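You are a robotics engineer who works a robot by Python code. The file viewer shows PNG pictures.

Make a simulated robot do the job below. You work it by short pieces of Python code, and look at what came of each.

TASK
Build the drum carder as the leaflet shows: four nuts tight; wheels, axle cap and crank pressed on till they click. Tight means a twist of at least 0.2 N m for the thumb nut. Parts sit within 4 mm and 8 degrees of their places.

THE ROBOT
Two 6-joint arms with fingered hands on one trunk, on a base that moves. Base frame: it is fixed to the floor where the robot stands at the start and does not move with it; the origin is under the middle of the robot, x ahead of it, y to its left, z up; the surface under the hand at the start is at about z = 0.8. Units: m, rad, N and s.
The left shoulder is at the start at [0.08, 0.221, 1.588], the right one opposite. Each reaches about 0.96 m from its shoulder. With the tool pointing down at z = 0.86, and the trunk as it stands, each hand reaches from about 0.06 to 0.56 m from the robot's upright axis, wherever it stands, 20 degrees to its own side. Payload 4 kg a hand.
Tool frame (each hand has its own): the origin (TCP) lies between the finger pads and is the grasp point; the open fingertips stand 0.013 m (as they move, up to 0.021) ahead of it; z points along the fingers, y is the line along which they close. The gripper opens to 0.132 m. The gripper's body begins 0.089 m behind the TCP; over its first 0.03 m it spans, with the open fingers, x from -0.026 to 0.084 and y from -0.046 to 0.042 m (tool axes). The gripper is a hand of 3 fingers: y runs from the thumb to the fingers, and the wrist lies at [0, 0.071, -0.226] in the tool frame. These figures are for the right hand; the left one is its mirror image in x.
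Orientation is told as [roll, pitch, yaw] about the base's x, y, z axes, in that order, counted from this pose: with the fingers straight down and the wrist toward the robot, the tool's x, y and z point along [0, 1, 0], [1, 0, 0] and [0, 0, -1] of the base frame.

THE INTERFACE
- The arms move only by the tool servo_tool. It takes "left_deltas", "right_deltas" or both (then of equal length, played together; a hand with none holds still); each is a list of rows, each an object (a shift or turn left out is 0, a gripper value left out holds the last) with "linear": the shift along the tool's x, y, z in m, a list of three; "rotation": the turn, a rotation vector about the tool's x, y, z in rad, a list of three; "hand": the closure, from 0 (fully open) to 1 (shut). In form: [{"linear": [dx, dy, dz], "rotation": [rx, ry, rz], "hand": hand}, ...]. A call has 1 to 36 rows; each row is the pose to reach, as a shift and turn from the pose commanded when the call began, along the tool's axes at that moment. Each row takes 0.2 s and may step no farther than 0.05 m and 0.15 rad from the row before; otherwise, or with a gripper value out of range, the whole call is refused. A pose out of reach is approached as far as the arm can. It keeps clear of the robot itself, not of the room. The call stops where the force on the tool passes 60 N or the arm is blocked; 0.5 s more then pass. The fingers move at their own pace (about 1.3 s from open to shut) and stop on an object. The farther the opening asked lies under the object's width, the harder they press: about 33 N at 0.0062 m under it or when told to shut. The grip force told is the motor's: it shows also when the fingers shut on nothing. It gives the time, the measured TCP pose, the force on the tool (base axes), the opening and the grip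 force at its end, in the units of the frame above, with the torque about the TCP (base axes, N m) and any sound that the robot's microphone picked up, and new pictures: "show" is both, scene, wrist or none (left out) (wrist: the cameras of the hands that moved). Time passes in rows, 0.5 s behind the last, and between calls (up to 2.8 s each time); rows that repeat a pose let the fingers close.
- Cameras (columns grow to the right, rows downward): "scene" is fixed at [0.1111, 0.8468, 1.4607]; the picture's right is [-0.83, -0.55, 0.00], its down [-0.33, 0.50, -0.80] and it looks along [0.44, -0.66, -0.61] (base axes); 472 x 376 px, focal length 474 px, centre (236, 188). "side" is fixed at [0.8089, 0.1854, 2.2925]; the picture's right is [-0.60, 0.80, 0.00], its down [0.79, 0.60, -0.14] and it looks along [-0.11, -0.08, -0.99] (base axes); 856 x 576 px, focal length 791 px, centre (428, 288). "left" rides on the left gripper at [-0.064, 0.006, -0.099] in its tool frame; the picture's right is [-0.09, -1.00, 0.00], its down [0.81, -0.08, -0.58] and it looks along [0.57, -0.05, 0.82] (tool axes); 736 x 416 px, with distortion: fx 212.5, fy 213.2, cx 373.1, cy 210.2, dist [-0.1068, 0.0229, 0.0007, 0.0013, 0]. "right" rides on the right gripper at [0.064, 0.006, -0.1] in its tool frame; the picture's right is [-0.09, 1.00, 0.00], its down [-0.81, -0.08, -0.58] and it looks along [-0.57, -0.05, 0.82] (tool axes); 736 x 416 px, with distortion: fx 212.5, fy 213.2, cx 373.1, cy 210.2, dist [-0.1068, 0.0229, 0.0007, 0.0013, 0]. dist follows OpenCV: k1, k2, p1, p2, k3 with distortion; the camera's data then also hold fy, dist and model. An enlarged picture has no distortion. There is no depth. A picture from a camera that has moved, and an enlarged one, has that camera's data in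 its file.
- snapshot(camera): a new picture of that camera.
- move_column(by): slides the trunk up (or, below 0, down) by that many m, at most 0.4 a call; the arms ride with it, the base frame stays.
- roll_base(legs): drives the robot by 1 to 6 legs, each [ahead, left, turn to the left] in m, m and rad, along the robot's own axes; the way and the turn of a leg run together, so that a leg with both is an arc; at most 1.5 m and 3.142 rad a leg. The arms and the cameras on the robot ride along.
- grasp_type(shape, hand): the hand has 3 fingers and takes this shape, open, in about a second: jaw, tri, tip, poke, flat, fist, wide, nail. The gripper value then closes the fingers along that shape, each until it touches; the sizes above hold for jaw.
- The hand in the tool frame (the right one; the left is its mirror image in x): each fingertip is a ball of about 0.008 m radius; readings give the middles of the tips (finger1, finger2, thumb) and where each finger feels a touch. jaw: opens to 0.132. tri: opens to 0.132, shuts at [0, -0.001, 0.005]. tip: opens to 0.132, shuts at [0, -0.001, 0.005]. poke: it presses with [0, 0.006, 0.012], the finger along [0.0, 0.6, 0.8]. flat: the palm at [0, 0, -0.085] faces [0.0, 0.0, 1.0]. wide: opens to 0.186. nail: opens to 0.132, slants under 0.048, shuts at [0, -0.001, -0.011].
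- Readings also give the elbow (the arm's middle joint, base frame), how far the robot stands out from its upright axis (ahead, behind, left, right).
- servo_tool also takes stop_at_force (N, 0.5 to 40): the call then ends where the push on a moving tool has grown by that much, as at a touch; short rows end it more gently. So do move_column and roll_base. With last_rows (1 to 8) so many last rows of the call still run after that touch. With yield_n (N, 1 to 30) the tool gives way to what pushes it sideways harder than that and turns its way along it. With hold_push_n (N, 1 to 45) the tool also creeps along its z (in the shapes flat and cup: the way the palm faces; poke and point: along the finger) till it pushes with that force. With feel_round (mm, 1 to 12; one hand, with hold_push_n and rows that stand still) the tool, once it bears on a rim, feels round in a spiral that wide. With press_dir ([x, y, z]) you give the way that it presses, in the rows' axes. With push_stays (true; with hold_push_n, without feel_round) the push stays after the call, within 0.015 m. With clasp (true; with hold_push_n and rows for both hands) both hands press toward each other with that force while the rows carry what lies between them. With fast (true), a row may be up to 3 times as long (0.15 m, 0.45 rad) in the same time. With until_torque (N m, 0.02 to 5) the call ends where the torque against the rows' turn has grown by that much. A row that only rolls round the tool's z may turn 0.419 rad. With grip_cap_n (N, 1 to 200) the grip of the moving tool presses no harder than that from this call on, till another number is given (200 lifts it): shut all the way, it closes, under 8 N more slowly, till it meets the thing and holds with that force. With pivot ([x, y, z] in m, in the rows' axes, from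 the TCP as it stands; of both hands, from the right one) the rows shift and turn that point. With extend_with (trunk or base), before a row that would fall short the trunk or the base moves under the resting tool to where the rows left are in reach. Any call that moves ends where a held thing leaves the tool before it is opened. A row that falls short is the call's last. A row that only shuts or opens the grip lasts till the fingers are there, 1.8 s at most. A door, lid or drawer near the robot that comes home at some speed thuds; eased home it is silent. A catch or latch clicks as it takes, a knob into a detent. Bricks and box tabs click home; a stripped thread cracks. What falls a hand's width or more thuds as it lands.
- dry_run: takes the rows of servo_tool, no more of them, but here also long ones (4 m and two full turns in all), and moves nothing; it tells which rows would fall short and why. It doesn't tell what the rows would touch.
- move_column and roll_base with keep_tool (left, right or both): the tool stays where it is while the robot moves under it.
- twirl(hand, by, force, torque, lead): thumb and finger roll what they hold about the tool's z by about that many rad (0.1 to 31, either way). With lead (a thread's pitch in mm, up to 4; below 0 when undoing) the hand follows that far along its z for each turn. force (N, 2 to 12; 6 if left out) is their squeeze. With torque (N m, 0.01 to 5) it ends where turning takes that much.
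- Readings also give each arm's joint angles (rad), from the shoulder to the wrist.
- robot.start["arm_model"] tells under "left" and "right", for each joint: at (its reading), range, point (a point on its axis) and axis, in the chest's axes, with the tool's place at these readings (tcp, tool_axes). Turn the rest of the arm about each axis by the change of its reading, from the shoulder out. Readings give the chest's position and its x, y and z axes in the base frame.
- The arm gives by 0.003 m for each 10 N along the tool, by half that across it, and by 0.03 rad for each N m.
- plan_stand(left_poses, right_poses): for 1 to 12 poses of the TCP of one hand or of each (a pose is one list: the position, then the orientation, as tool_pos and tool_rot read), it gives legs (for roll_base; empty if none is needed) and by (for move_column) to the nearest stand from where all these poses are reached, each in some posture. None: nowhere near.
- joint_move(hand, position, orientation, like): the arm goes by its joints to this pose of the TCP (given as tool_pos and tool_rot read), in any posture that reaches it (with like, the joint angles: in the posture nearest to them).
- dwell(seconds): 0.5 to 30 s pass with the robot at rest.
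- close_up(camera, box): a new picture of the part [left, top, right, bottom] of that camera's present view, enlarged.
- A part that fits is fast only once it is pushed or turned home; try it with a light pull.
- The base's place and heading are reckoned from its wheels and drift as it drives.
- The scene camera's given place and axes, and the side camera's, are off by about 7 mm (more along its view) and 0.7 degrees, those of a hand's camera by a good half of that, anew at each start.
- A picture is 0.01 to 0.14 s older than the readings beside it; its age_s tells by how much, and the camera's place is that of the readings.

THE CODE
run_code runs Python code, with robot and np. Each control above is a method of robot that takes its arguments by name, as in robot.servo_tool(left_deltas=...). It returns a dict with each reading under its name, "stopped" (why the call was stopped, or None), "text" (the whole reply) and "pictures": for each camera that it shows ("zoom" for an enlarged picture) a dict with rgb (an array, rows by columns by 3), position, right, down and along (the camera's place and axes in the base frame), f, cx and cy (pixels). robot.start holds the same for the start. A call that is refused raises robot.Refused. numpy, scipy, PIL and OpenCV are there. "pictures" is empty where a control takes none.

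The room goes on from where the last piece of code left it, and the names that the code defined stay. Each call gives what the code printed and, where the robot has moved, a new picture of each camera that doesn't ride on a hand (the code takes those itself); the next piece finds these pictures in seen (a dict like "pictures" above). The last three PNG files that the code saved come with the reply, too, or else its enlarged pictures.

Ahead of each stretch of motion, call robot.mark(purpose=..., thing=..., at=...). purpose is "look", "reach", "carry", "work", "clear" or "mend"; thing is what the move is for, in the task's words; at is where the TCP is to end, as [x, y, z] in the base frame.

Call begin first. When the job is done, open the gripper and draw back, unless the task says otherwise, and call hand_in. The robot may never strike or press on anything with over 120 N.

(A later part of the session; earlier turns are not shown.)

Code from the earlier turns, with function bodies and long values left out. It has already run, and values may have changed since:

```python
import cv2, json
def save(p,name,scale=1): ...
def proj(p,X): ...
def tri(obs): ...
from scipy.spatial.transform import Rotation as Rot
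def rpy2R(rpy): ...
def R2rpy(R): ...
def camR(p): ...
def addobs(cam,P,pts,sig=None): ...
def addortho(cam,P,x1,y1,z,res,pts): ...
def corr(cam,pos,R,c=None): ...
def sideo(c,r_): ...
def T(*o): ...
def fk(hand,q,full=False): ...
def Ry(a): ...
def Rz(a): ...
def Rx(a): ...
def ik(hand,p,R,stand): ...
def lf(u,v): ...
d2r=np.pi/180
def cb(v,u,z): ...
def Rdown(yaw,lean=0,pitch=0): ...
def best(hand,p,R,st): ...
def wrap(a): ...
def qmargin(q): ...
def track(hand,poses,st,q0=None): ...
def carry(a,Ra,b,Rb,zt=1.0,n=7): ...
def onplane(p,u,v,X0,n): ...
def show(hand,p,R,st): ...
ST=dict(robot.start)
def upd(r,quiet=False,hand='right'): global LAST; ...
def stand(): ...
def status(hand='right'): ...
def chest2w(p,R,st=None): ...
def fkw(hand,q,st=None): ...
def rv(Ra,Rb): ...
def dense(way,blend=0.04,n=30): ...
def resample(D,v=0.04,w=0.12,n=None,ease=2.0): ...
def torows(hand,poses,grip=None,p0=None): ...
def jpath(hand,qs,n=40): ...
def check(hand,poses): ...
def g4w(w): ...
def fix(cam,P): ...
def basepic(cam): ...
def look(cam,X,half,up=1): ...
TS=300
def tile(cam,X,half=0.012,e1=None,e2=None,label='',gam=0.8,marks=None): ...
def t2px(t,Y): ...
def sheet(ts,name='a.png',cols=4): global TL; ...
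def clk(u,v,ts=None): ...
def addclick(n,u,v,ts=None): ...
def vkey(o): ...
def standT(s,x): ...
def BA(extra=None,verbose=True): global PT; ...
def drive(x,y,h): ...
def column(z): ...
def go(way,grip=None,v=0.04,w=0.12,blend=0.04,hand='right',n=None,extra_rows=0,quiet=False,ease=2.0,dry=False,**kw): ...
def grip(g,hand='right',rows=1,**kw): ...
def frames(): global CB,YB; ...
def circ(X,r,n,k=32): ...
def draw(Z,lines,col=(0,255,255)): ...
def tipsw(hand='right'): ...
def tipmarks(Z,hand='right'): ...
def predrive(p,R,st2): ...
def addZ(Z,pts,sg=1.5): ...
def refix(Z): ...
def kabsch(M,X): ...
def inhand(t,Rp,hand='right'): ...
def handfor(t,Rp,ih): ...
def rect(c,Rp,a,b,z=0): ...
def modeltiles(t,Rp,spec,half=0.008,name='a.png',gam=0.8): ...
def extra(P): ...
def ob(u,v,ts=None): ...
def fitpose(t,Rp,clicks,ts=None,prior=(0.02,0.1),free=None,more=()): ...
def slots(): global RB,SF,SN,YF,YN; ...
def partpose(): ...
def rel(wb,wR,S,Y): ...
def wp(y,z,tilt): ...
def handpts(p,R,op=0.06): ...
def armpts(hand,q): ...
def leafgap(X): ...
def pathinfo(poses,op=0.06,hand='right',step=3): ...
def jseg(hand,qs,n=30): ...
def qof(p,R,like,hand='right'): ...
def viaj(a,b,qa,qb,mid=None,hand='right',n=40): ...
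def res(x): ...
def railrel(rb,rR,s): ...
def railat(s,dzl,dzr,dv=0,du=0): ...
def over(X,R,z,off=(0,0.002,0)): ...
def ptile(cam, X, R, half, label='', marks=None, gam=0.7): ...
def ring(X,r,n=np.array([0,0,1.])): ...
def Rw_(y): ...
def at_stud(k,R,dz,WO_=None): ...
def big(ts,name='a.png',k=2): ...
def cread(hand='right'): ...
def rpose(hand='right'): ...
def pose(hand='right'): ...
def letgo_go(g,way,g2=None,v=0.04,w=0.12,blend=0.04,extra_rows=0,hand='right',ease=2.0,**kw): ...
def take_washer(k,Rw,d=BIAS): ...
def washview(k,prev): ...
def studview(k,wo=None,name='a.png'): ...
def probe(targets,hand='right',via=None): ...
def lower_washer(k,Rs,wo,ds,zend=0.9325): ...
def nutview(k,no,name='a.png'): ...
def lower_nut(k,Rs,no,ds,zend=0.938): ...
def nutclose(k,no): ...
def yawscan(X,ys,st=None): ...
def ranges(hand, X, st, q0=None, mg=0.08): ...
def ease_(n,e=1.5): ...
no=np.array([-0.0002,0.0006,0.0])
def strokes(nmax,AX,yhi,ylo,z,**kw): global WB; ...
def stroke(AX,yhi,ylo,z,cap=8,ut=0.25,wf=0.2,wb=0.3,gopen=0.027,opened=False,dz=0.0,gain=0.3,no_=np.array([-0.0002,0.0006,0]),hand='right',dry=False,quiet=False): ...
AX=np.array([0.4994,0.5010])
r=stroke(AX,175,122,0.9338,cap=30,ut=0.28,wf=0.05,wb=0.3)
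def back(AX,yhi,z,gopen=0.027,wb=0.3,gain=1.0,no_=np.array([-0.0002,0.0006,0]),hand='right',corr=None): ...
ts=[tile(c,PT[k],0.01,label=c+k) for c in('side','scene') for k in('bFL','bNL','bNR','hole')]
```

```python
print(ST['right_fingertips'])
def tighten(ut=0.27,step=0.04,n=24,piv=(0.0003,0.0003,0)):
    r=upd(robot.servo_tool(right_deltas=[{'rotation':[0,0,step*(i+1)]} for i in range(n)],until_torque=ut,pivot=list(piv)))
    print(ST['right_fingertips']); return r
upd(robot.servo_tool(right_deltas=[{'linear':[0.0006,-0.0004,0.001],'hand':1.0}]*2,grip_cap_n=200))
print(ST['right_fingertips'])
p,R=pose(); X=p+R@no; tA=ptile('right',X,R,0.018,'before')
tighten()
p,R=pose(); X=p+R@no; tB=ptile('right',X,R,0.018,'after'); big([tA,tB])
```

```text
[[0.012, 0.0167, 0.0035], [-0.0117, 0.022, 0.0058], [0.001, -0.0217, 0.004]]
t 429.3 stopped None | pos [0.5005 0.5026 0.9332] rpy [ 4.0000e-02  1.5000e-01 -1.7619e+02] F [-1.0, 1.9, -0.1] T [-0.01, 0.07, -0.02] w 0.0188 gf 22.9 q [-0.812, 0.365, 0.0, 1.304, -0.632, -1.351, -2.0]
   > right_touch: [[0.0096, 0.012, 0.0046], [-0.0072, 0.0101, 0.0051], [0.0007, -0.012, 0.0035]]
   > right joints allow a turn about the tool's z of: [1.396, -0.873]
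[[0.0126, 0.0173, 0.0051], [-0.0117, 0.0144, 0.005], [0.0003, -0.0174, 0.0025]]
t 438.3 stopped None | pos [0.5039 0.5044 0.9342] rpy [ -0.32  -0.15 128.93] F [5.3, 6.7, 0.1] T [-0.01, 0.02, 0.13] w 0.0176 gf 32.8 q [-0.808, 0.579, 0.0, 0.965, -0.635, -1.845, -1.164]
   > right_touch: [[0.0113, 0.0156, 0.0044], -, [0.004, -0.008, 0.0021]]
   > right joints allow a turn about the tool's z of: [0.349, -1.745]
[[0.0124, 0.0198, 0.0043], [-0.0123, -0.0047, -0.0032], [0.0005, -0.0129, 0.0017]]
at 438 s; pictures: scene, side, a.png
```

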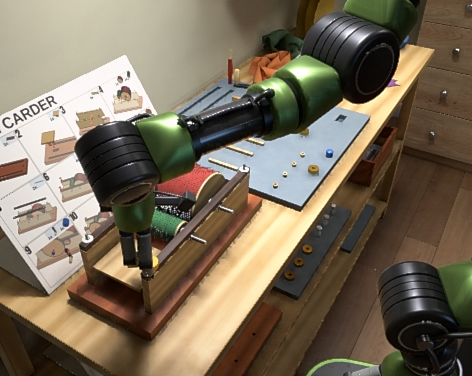

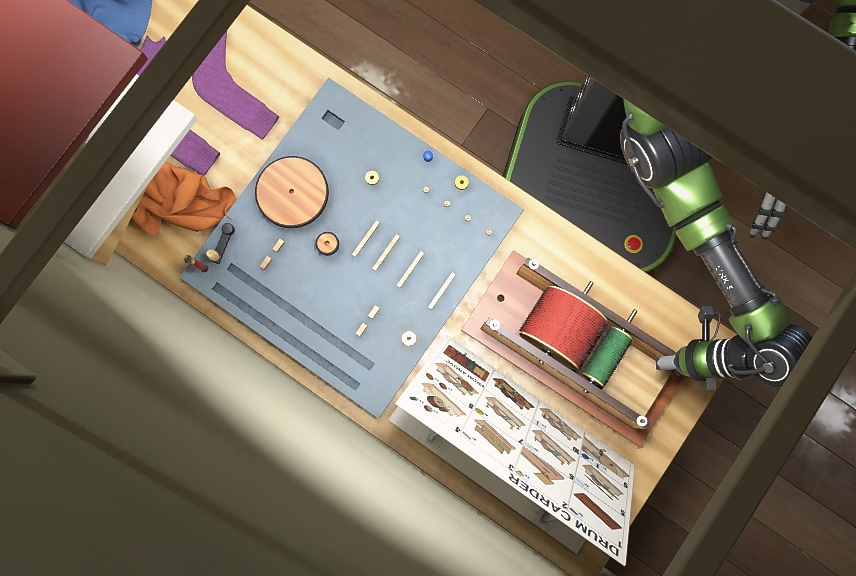

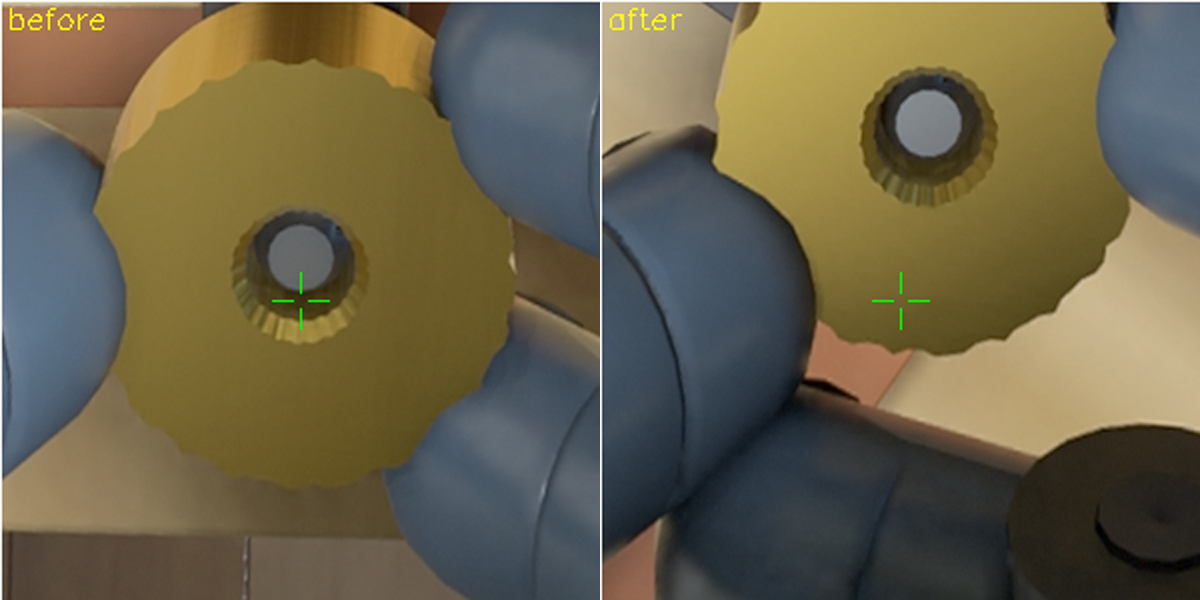

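```python
robot.mark(purpose='mend',thing='thumb nut',at=[0.496,0.50,0.934])
grip(g4w(0.04))
p,R=pose(); X=p+R@np.array([0.008,0.002,0.001])
ts=[tile(c,PT[k],0.015,label=c+k) for c in('side','scene') for k in('bFL','bNL','bNR','bFR')]
ts+=[ptile('right',X,R,0.018,'nut'),tile('side',PT['hole'],0.015),tile('scene',PT['sNR'],0.015),tile('scene',PT['sFL'],0.015)]
sheet(ts); print(X)
```

```text
t 441.9 stopped None | pos [0.5048 0.5048 0.9336] rpy [ -0.34  -0.17 128.79] F [0.4, 0.8, 0.4] T [0.02, 0.01, 0.0] w 0.0394 gf 0.0 q [-0.806, 0.588, 0.0, 0.948, -0.634, -1.84, -1.162]
   > right joints allow a turn about the tool's z of: [0.524, -1.745]
   tips [[0.0121, 0.028, 0.0052], [-0.012, 0.0278, 0.0055], [0.0002, -0.0291, 0.0036]]
[0.49729581 0.50134695 0.93251797]
at 442 s; pictures: scene, side, a.png
```

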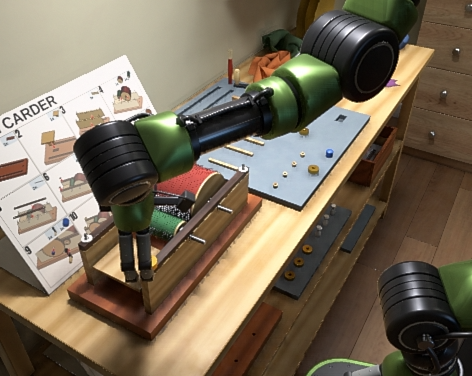

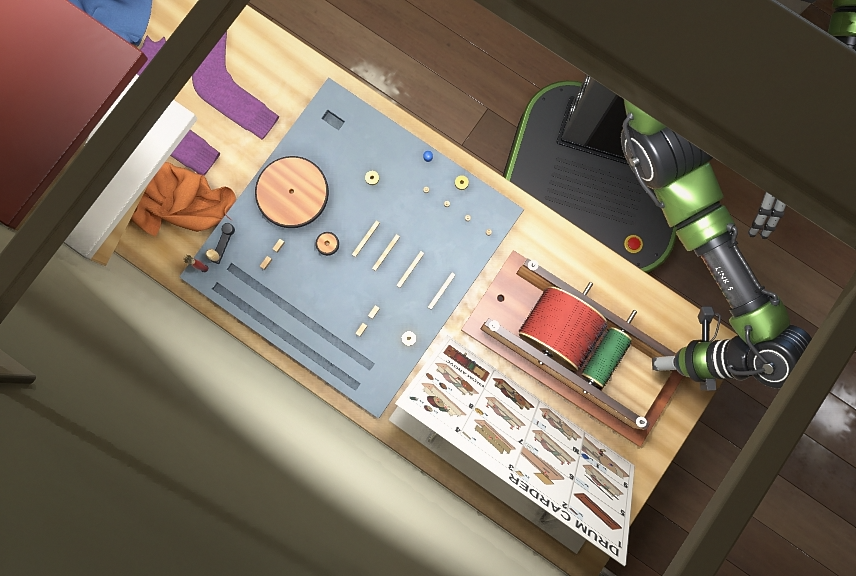

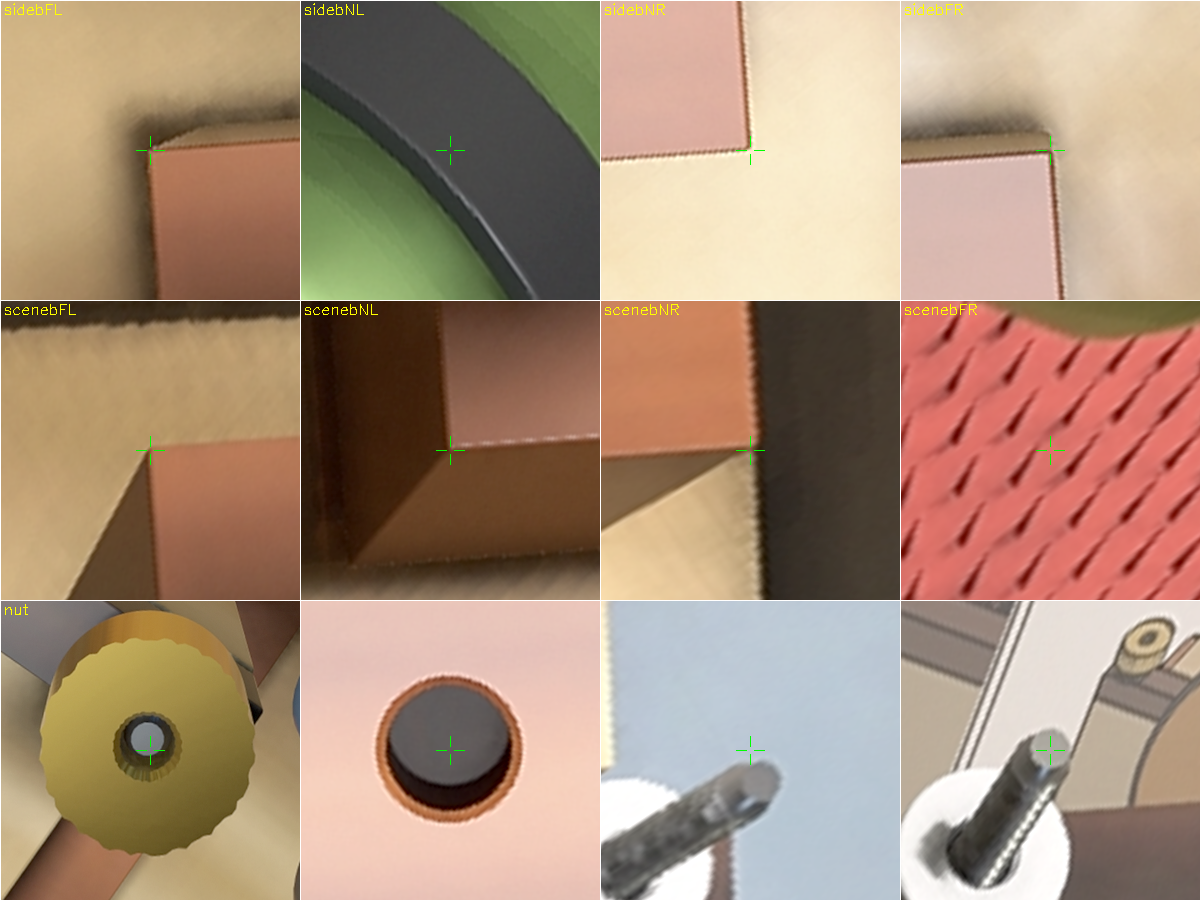

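```python
AX=np.array([0.4975,0.5008])
back(AX,184,0.9335,gopen=0.032)
p,R=pose(); X=p+R@no; tA=ptile('right',X,R,0.018,'open',marks=[ring(X,0.013,R[:,2]),ring(X,0.004,R[:,2])])
print(ST['right_fingertips']); big([tA])
```

```text
Traceback (most recent call last):
  File "code141", line 2, in <module>
    back(AX,184,0.9335,gopen=0.032)
    ~~~~^^^^^^^^^^^^^^^^^^^^^^^^^^^
  File "code138", line 10, in back
    return upd(robot.servo_tool(**{hand+'_deltas':torows(hand,poses,g4w(gopen))}),False,hand)
               ~~~~~~~~~~~~~~~~^^^^^^^^^^^^^^^^^^^^^^^^^^^^^^^^^^^^^^^^^^^^^^^^^^
Refused: row 4 steps farther than a row can; nothing moved
at 442 s; pictures: scene, side
```

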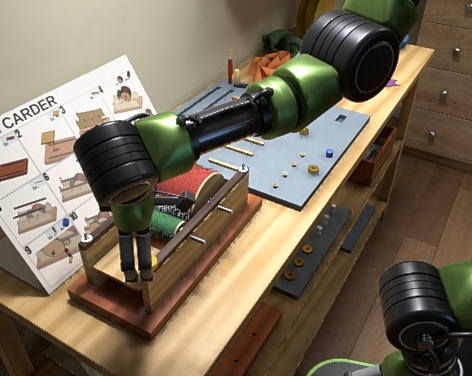

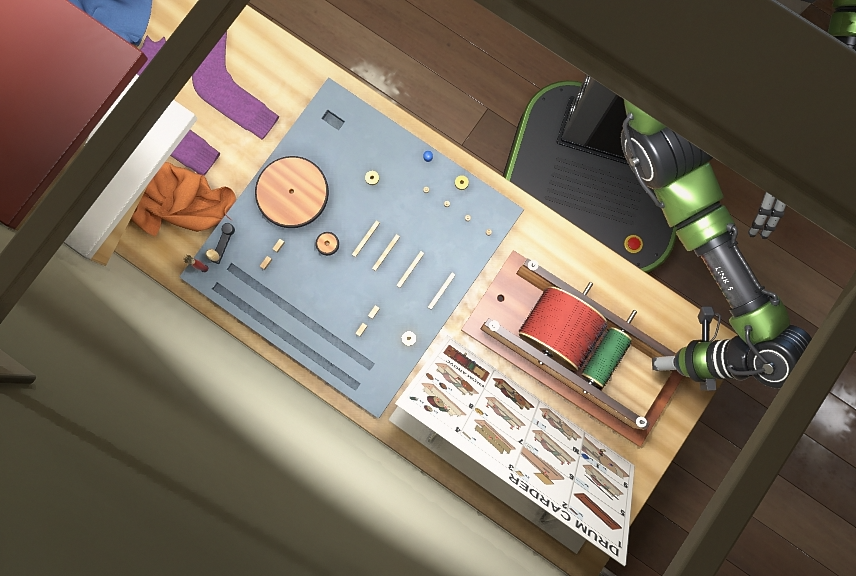

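```python
back(AX,178,0.9335,gopen=0.036,wb=0.14)
p,R=pose(); X=p+R@no; tA=ptile('right',X,R,0.018,'open',marks=[ring(X,0.013,R[:,2]),ring(X,0.004,R[:,2])])
tS=tile('scene',np.array([*AX,0.933]),0.02,e1='v',marks=[ring(np.array([*AX,0.933]),0.013)])
print(ST['right_fingertips']); big([tA,tS])
```

```text
t 444.4 stopped None | pos [0.4941 0.4963 0.934 ] rpy [ 6.2000e-01 -1.4000e-01  1.7818e+02] F [-0.2, 0.0, 0.1] T [0.01, 0.01, -0.02] w 0.0371 gf 0.2 q [-0.826, 0.367, 0.0, 1.302, -0.658, -1.428, -1.918]
   > right joints allow a turn about the tool's z of: [1.222, -0.873]
[[0.0111, 0.0258, 0.0049], [-0.0122, 0.0262, 0.0052], [0.0003, -0.0273, 0.0033]]
at 444 s; pictures: scene, side, a.png
```

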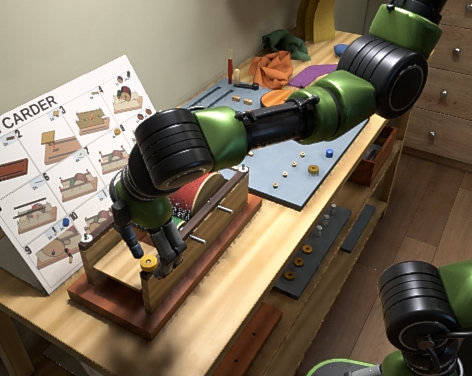

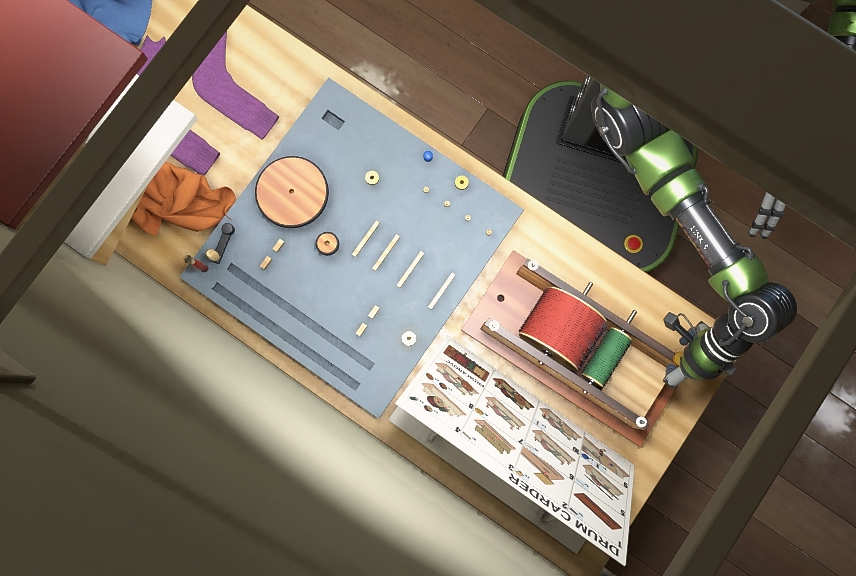

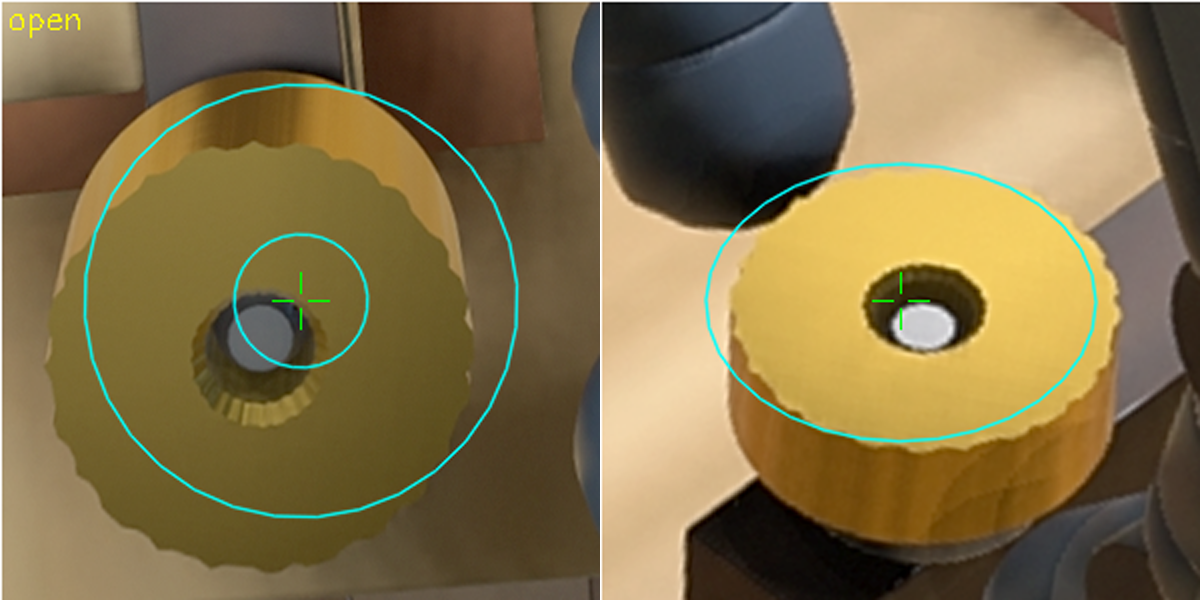

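```python
d=[-0.0038,-0.0025,0.0005]
upd(robot.servo_tool(right_deltas=[{'linear':[x/2 for x in d],'hand':g4w(0.03)},{'linear':d,'hand':g4w(0.03)},{'linear':d,'hand':g4w(0.03)}]))
p,R=pose(); X=p+R@no; tA=ptile('right',X,R,0.018,'open',marks=[ring(X,0.013,R[:,2]),ring(X,0.004,R[:,2])])
robot.mark(purpose='work',thing='thumb nut',at=[float(x) for x in p])
grip(g4w(0.0145),rows=2)
p,R=pose(); X=p+R@no; tB=ptile('right',X,R,0.018,'shut',marks=[ring(X,0.013,R[:,2]),ring(X,0.004,R[:,2])])
big([tA,tB])
```

```text
t 445.7 stopped None | pos [0.4971 0.4992 0.9344] rpy [ 5.7000e-01 -1.0000e-01  1.7822e+02] F [-0.3, 0.1, 0.4] T [0.04, 0.01, -0.04] w 0.0301 gf 0.2 q [-0.822, 0.38, 0.0, 1.281, -0.658, -1.419, -1.913]
   > right joints allow a turn about the tool's z of: [1.222, -0.873]
t 446.9 stopped None | pos [0.498  0.501  0.9336] rpy [ 6.3000e-01 -1.2000e-01  1.7813e+02] F [1.4, 0.2, -0.6] T [-0.03, 0.03, 0.01] w 0.0197 gf 27.6 q [-0.822, 0.382, 0.0, 1.278, -0.656, -1.417, -1.913]
   > right_touch: [[0.0097, 0.0131, 0.0034], [-0.0081, 0.0118, 0.0038], [-0.0002, -0.0104, 0.003]]
   > right joints allow a turn about the tool's z of: [1.222, -0.873]
   tips [[0.012, 0.017, 0.0054], [-0.0122, 0.0159, 0.004], [0.0003, -0.0164, 0.0031]]
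at 447 s; pictures: scene, side, a.png
```

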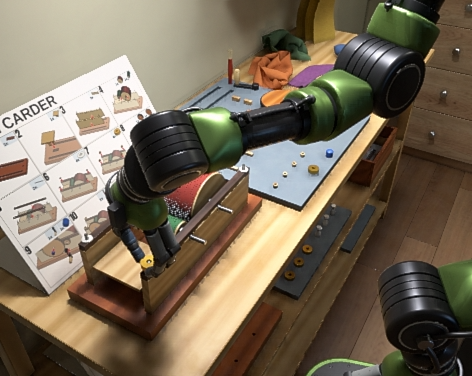

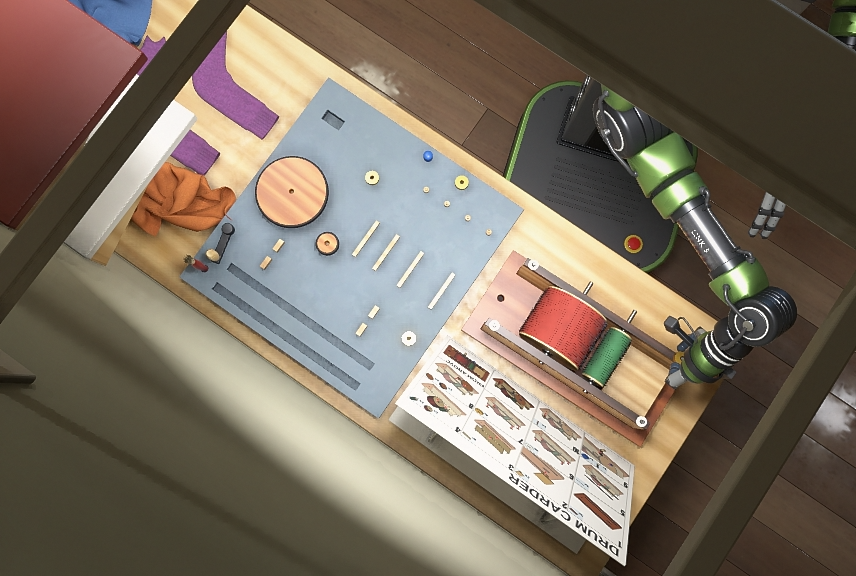

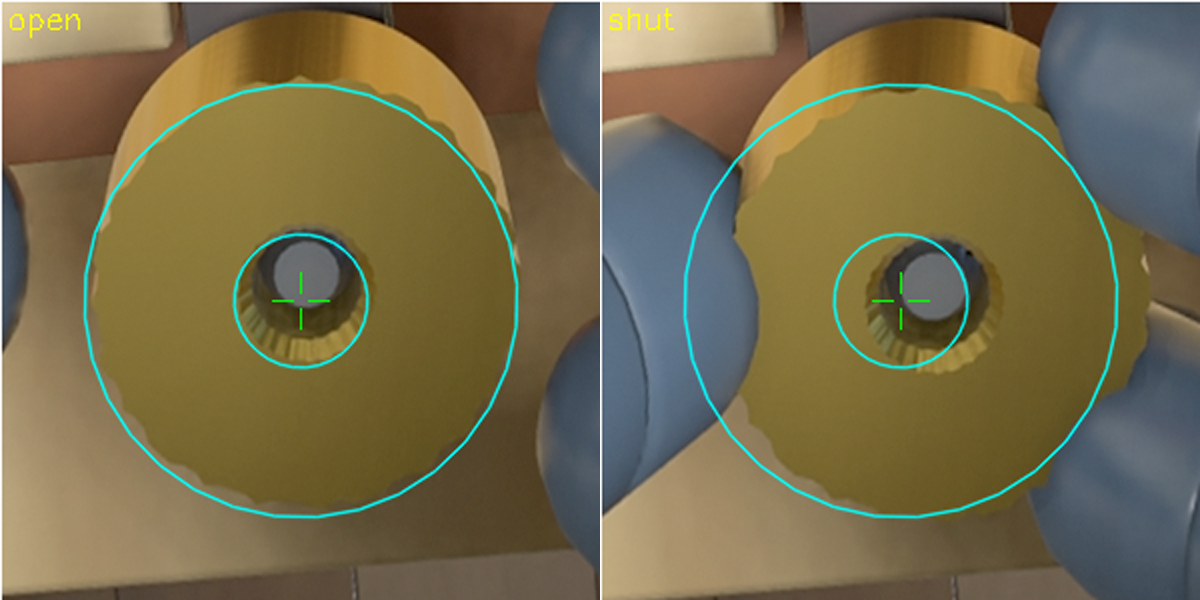

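```python
piv=[0,0.0024,0]
rows=[{'linear':[0,-0.0015*min(i+1,2),0],'rotation':[0,0,0.05*max(0,i-1)]} for i in range(6)]
upd(robot.servo_tool(right_deltas=rows,pivot=piv)); print(ST['right_fingertips'])
p,R=pose(); X=p+R@no; tC=ptile('right',X,R,0.018,'turned',marks=[ring(X,0.013,R[:,2]),ring(X,0.004,R[:,2])])
big([tB,tC])
```

```text
t 448.8 stopped None | pos [0.5    0.4993 0.9335] rpy [2.200e-01 4.000e-02 1.671e+02] F [-0.3, -2.0, -0.5] T [0.0, 0.04, 0.16] w 0.0194 gf 27.0 q [-0.824, 0.417, 0.0, 1.223, -0.691, -1.518, -1.745]
   > right_touch: [[0.0077, 0.0119, 0.0037], [-0.0084, 0.0124, 0.0044], [0.0006, -0.0103, 0.0029]]
   > right joints allow a turn about the tool's z of: [1.047, -1.047]
[[0.012, 0.0159, 0.0048], [-0.012, 0.0171, 0.0049], [0.0003, -0.0164, 0.0031]]
at 449 s; pictures: scene, side, a.png
```

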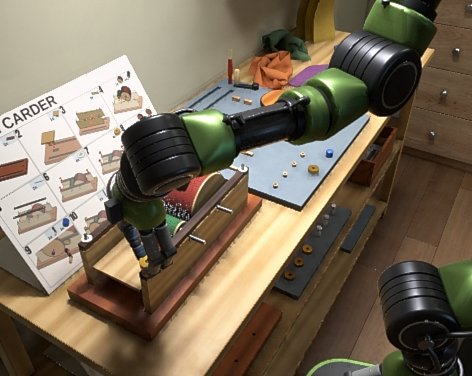

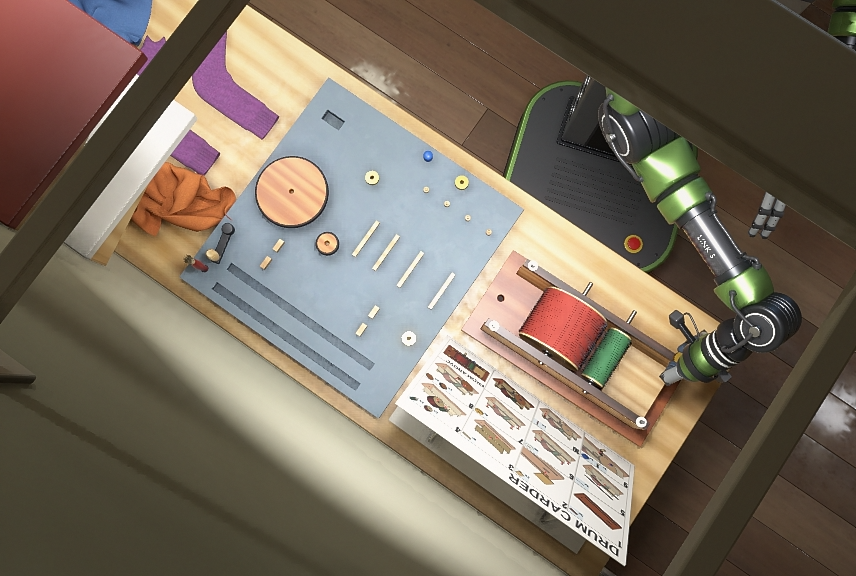

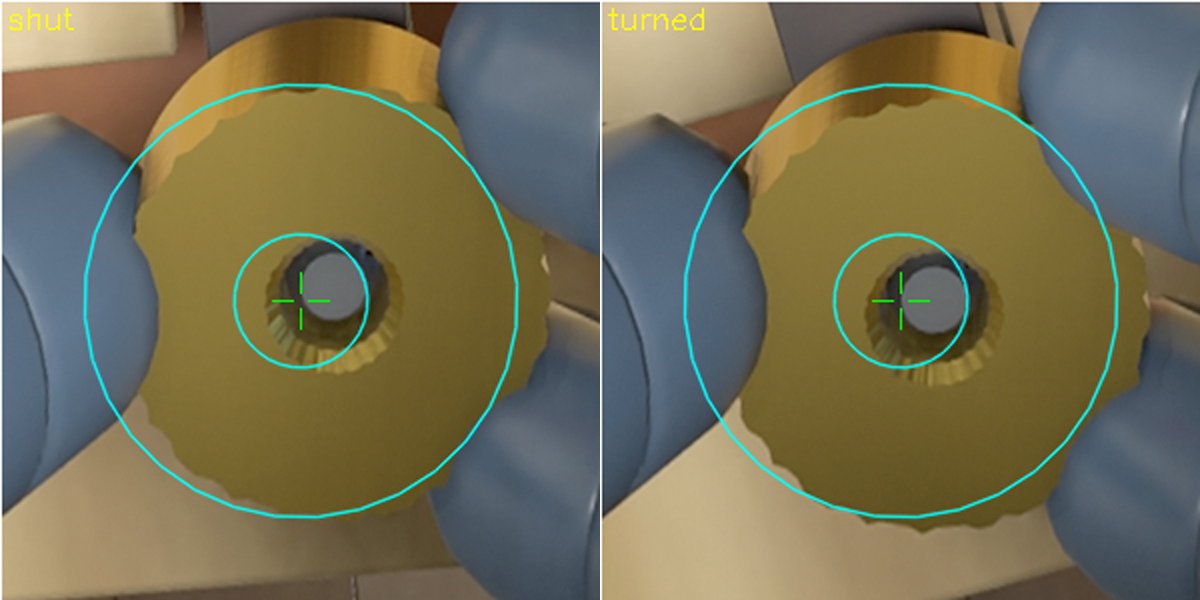

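```python
def polar(t,cx,cy,r0=11.5,r1=14.5):
    k=150/(t['half']*1e3); a=np.arange(0,360,0.3)*d2r; r=np.linspace(r1,r0,70)*k
    return cv2.remap(t['im'],(cx+r[:,None]*np.cos(a)).astype(np.float32),(cy+r[:,None]*np.sin(a)).astype(np.float32),cv2.INTER_CUBIC)
rows=[{'rotation':[0,0,0.05*(i+1)]} for i in range(4)]
upd(robot.servo_tool(right_deltas=rows,pivot=piv)); print(ST['right_fingertips'])
p,R=pose(); X=p+R@no; tD=ptile('right',X,R,0.018,'turned2')
big([tC,tD])
save(np.vstack([polar(tB,167,152),polar(tC,167,158),polar(tD,167,160)]),'b.png')
```

```text
t 450.1 stopped None | pos [0.5009 0.4983 0.9335] rpy [ 5.9000e-01 -3.0000e-02  1.5548e+02] F [-0.4, -4.9, -0.3] T [0.02, -0.03, 0.17] w 0.0183 gf 21.8 q [-0.824, 0.464, 0.0, 1.152, -0.7, -1.634, -1.58]
   > right_touch: [[0.007, 0.011, 0.0038], [-0.0086, 0.0133, 0.0049], [-0.0015, -0.0106, 0.0029]]
   > right joints allow a turn about the tool's z of: [0.873, -1.396]
[[0.0124, 0.014, 0.0037], [-0.0123, 0.0184, 0.0052], [0.0003, -0.0164, 0.0031]]
at 450 s; pictures: scene, side, a.png, b.png
```

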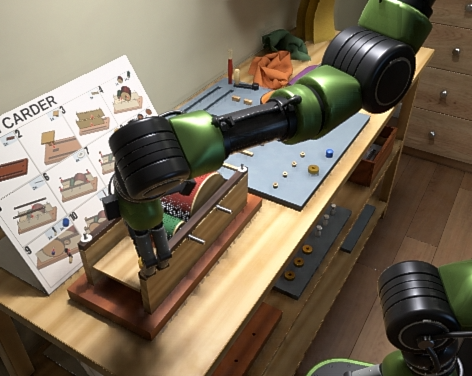

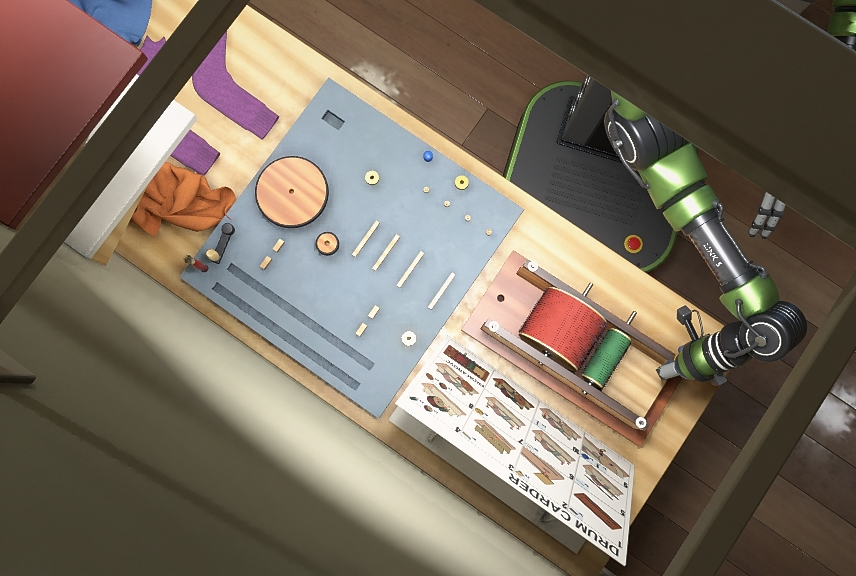

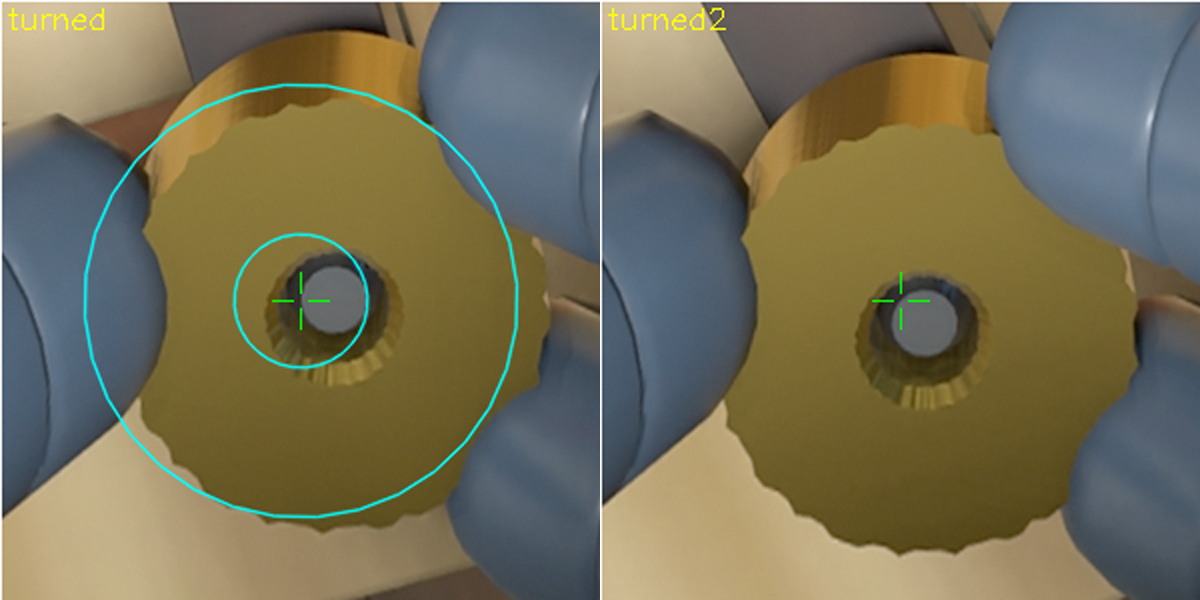

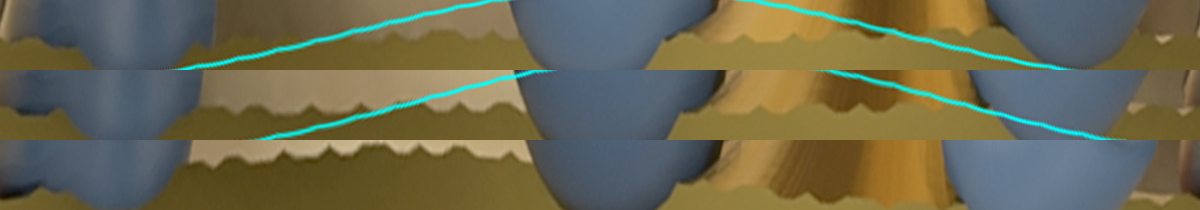

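```python
def nutoff(no_=None,zt=0.0007):
    """nut centre in tool axes, from the stud's flat grey tip in the hand camera"""
    p,R=pose(); X=p+R@np.array([0,0.001,0.0022]); t=ptile('right',X,R,0.012,'',gam=1.0); Z=t['Z']
    g=(np.arange(TS)-TS/2)*2*0.012/TS; a,b=np.meshgrid(g,g); uv=proj(Z,X+a[...,None]*t['e1']+b[...,None]*t['e2'])-.5
    im=cv2.remap(Z['rgb'],uv[...,0].astype(np.float32),uv[...,1].astype(np.float32),cv2.INTER_CUBIC).astype(float)
    blue=cv2.GaussianBlur(im[...,2],(0,0),1.5); r=np.hypot(*np.meshgrid(np.arange(-60,61),np.arange(-60,61)))
    K=(r<22)/(r<22).sum()-((r>30)&(r<55))/((r>30)&(r<55)).sum(); c=cv2.filter2D(blue,-1,K); c[:70]=c[-70:]=-99; c[:,:70]=c[:,-70:]=-99
    j,i=np.unravel_index(c.argmax(),c.shape); Y=X+g[i]*t['e1']+g[j]*t['e2']
    cv2.circle(t['im'],(int(i),int(j)),25,(255,0,0),1)
    return R.T@(Y-p),t
o,t=nutoff(); print(o)
d=[float(o[0]),float(o[1]-0.0015),0]
upd(robot.servo_tool(right_deltas=[{'hand':g4w(0.03)},{'linear':[x/2 for x in d],'rotation':[0,0,-0.14]},{'linear':d,'rotation':[0,0,-0.28]},{'linear':d,'rotation':[0,0,-0.28]}]))
o,t1=nutoff(); print(o); big([t,t1])
```

```text
[-0.00288  0.00196  0.0022 ]
t 452.4 stopped None | pos [0.5006 0.5019 0.9351] rpy [5.4000e-01 2.0000e-02 1.7137e+02] F [0.7, 0.0, 1.1] T [0.06, -0.01, -0.02] w 0.0299 gf 0.0 q [-0.824, 0.414, 0.0, 1.23, -0.682, -1.48, -1.808]
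   > right joints allow a turn about the tool's z of: [1.222, -1.047]
[0.0016  0.00092 0.0022 ]
at 452 s; pictures: scene, side, a.png
```

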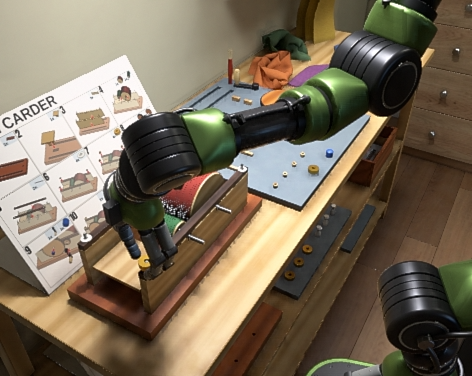

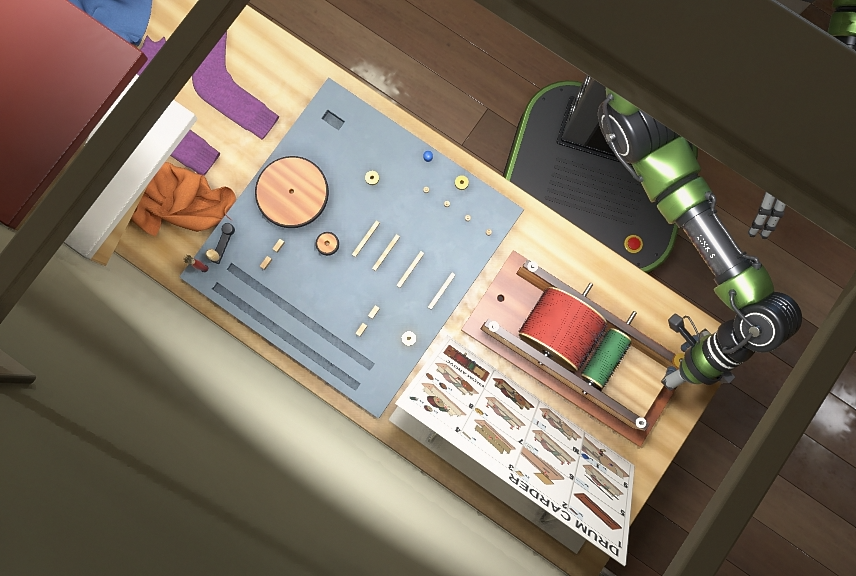

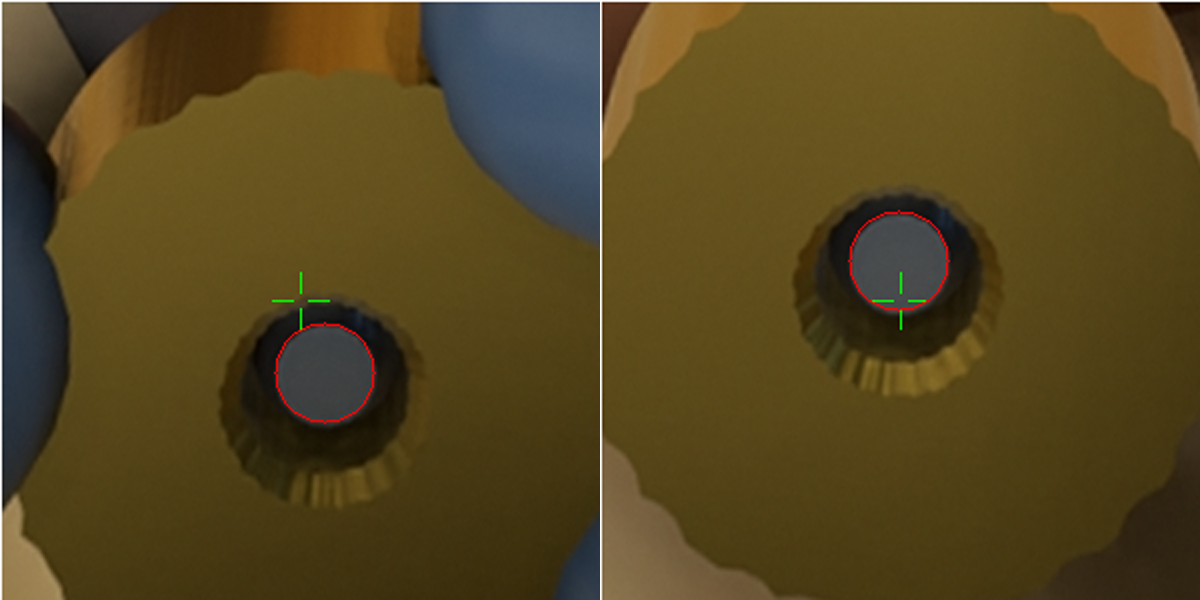

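```python
upd(robot.servo_tool(right_deltas=[{'linear':[0.0004,0,0.001],'hand':g4w(0.03)},{'linear':[0.0004,0,0.001],'hand':g4w(0.0135)},{'linear':[0.0004,0,0.001],'hand':g4w(0.0135)}]))
p,R=pose(); X=p+R@no; tB=ptile('right',X,R,0.018,'shut')
upd(robot.servo_tool(right_deltas=[{'rotation':[0,0,0.1*(i+1)]} for i in range(3)],pivot=[0,0.002,0],until_torque=0.24)); print(ST['right_fingertips'])
p,R=pose(); X=p+R@no; tC=ptile('right',X,R,0.018,'turned'); big([tB,tC])
```

```text
t 453.9 stopped None | pos [0.5011 0.5014 0.9325] rpy [4.8000e-01 1.0000e-02 1.7138e+02] F [-0.4, 0.1, 0.3] T [0.03, 0.04, 0.01] w 0.0198 gf 22.6 q [-0.822, 0.414, 0.0, 1.227, -0.681, -1.475, -1.806]
   > right_touch: [[0.007, 0.0131, 0.0046], [-0.0086, 0.0115, 0.0049], [0.001, -0.0113, 0.0036]]
   > right joints allow a turn about the tool's z of: [1.222, -1.047]
t 455.3 stopped stopped in row 3 (right hand): the torque grew by the amount asked; the commanded pose is now the measured one | pos [0.5011 0.5017 0.9321] rpy [ 3.5000e-01 -1.0000e-01  1.5625e+02] F [-0.9, 0.2, 0.2] T [0.0, 0.09, 0.21] w 0.0195 gf 31.6 q [-0.824, 0.469, 0.0, 1.14, -0.698, -1.618, -1.581]
   > right_touch: [[0.0094, 0.0118, 0.0051], [-0.008, 0.0109, 0.0039], [0.0011, -0.0109, 0.0026]]
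   > right joints allow a turn about the tool's z of: [0.873, -1.222]
   > stopped in row 3 (right hand): the torque grew by the amount asked; the commanded pose is now the measured one
[[0.0119, 0.0165, 0.0042], [-0.0127, 0.0134, 0.0041], [0.0, -0.0177, 0.0026]]
at 455 s; pictures: scene, side, a.png
```

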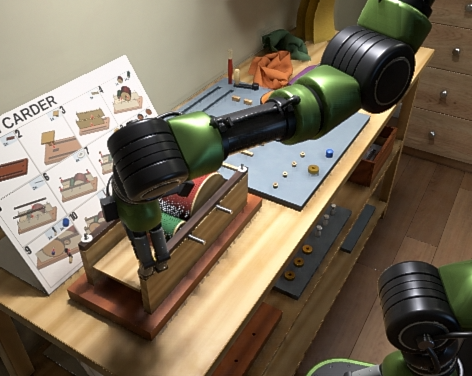

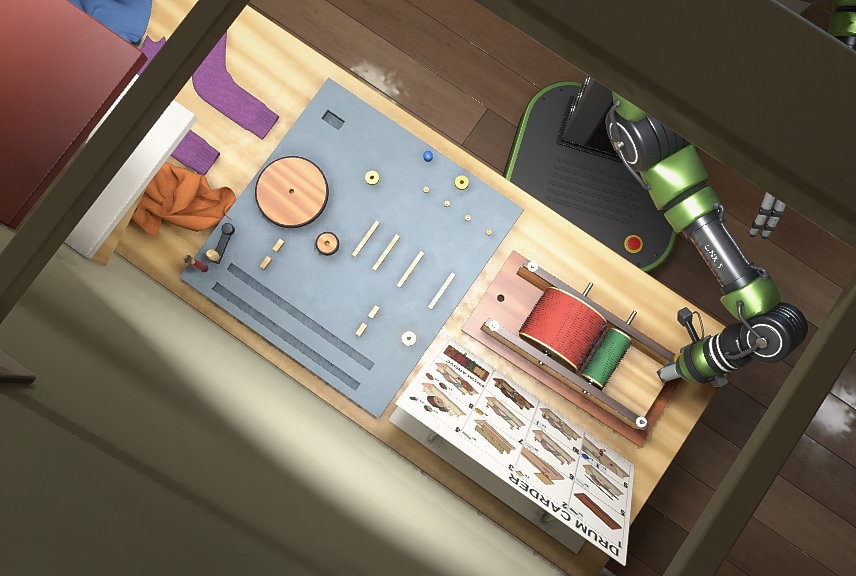

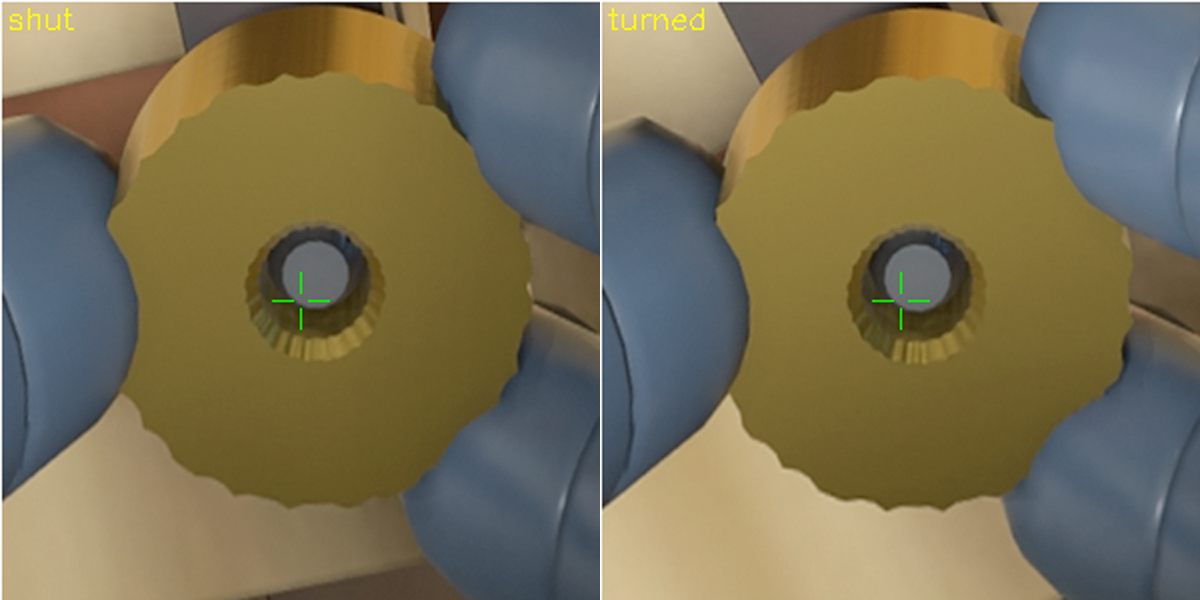

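```python
upd(robot.servo_tool(right_deltas=[{'rotation':[0,0,0.065*(i+1)]} for i in range(2)],pivot=[0,0.002,0],until_torque=0.1)); print(ST['right_fingertips'])
p,R=pose(); X=p+R@no; tD=ptile('right',X,R,0.018,'turned'); big([tC,tD])
```

```text
t 456.4 stopped stopped in row 2 (right hand): the torque grew by the amount asked; the commanded pose is now the measured one | pos [0.5019 0.4993 0.9329] rpy [ 2.600e-01 -1.500e-01  1.523e+02] F [-1.0, -0.2, -0.1] T [0.04, 0.11, 0.08] w 0.0195 gf 31.7 q [-0.82, 0.482, 0.0, 1.121, -0.695, -1.653, -1.525]
   > right_touch: [[0.0085, 0.0124, 0.0055], [-0.0076, 0.0112, 0.0041], [-0.0003, -0.011, 0.0025]]
   > right joints allow a turn about the tool's z of: [0.873, -1.396]
   > stopped in row 2 (right hand): the torque grew by the amount asked; the commanded pose is now the measured one
[[0.0121, 0.0149, 0.0052], [-0.0121, 0.015, 0.0056], [0.0, -0.0177, 0.0026]]
at 456 s; pictures: scene, side, a.png
```

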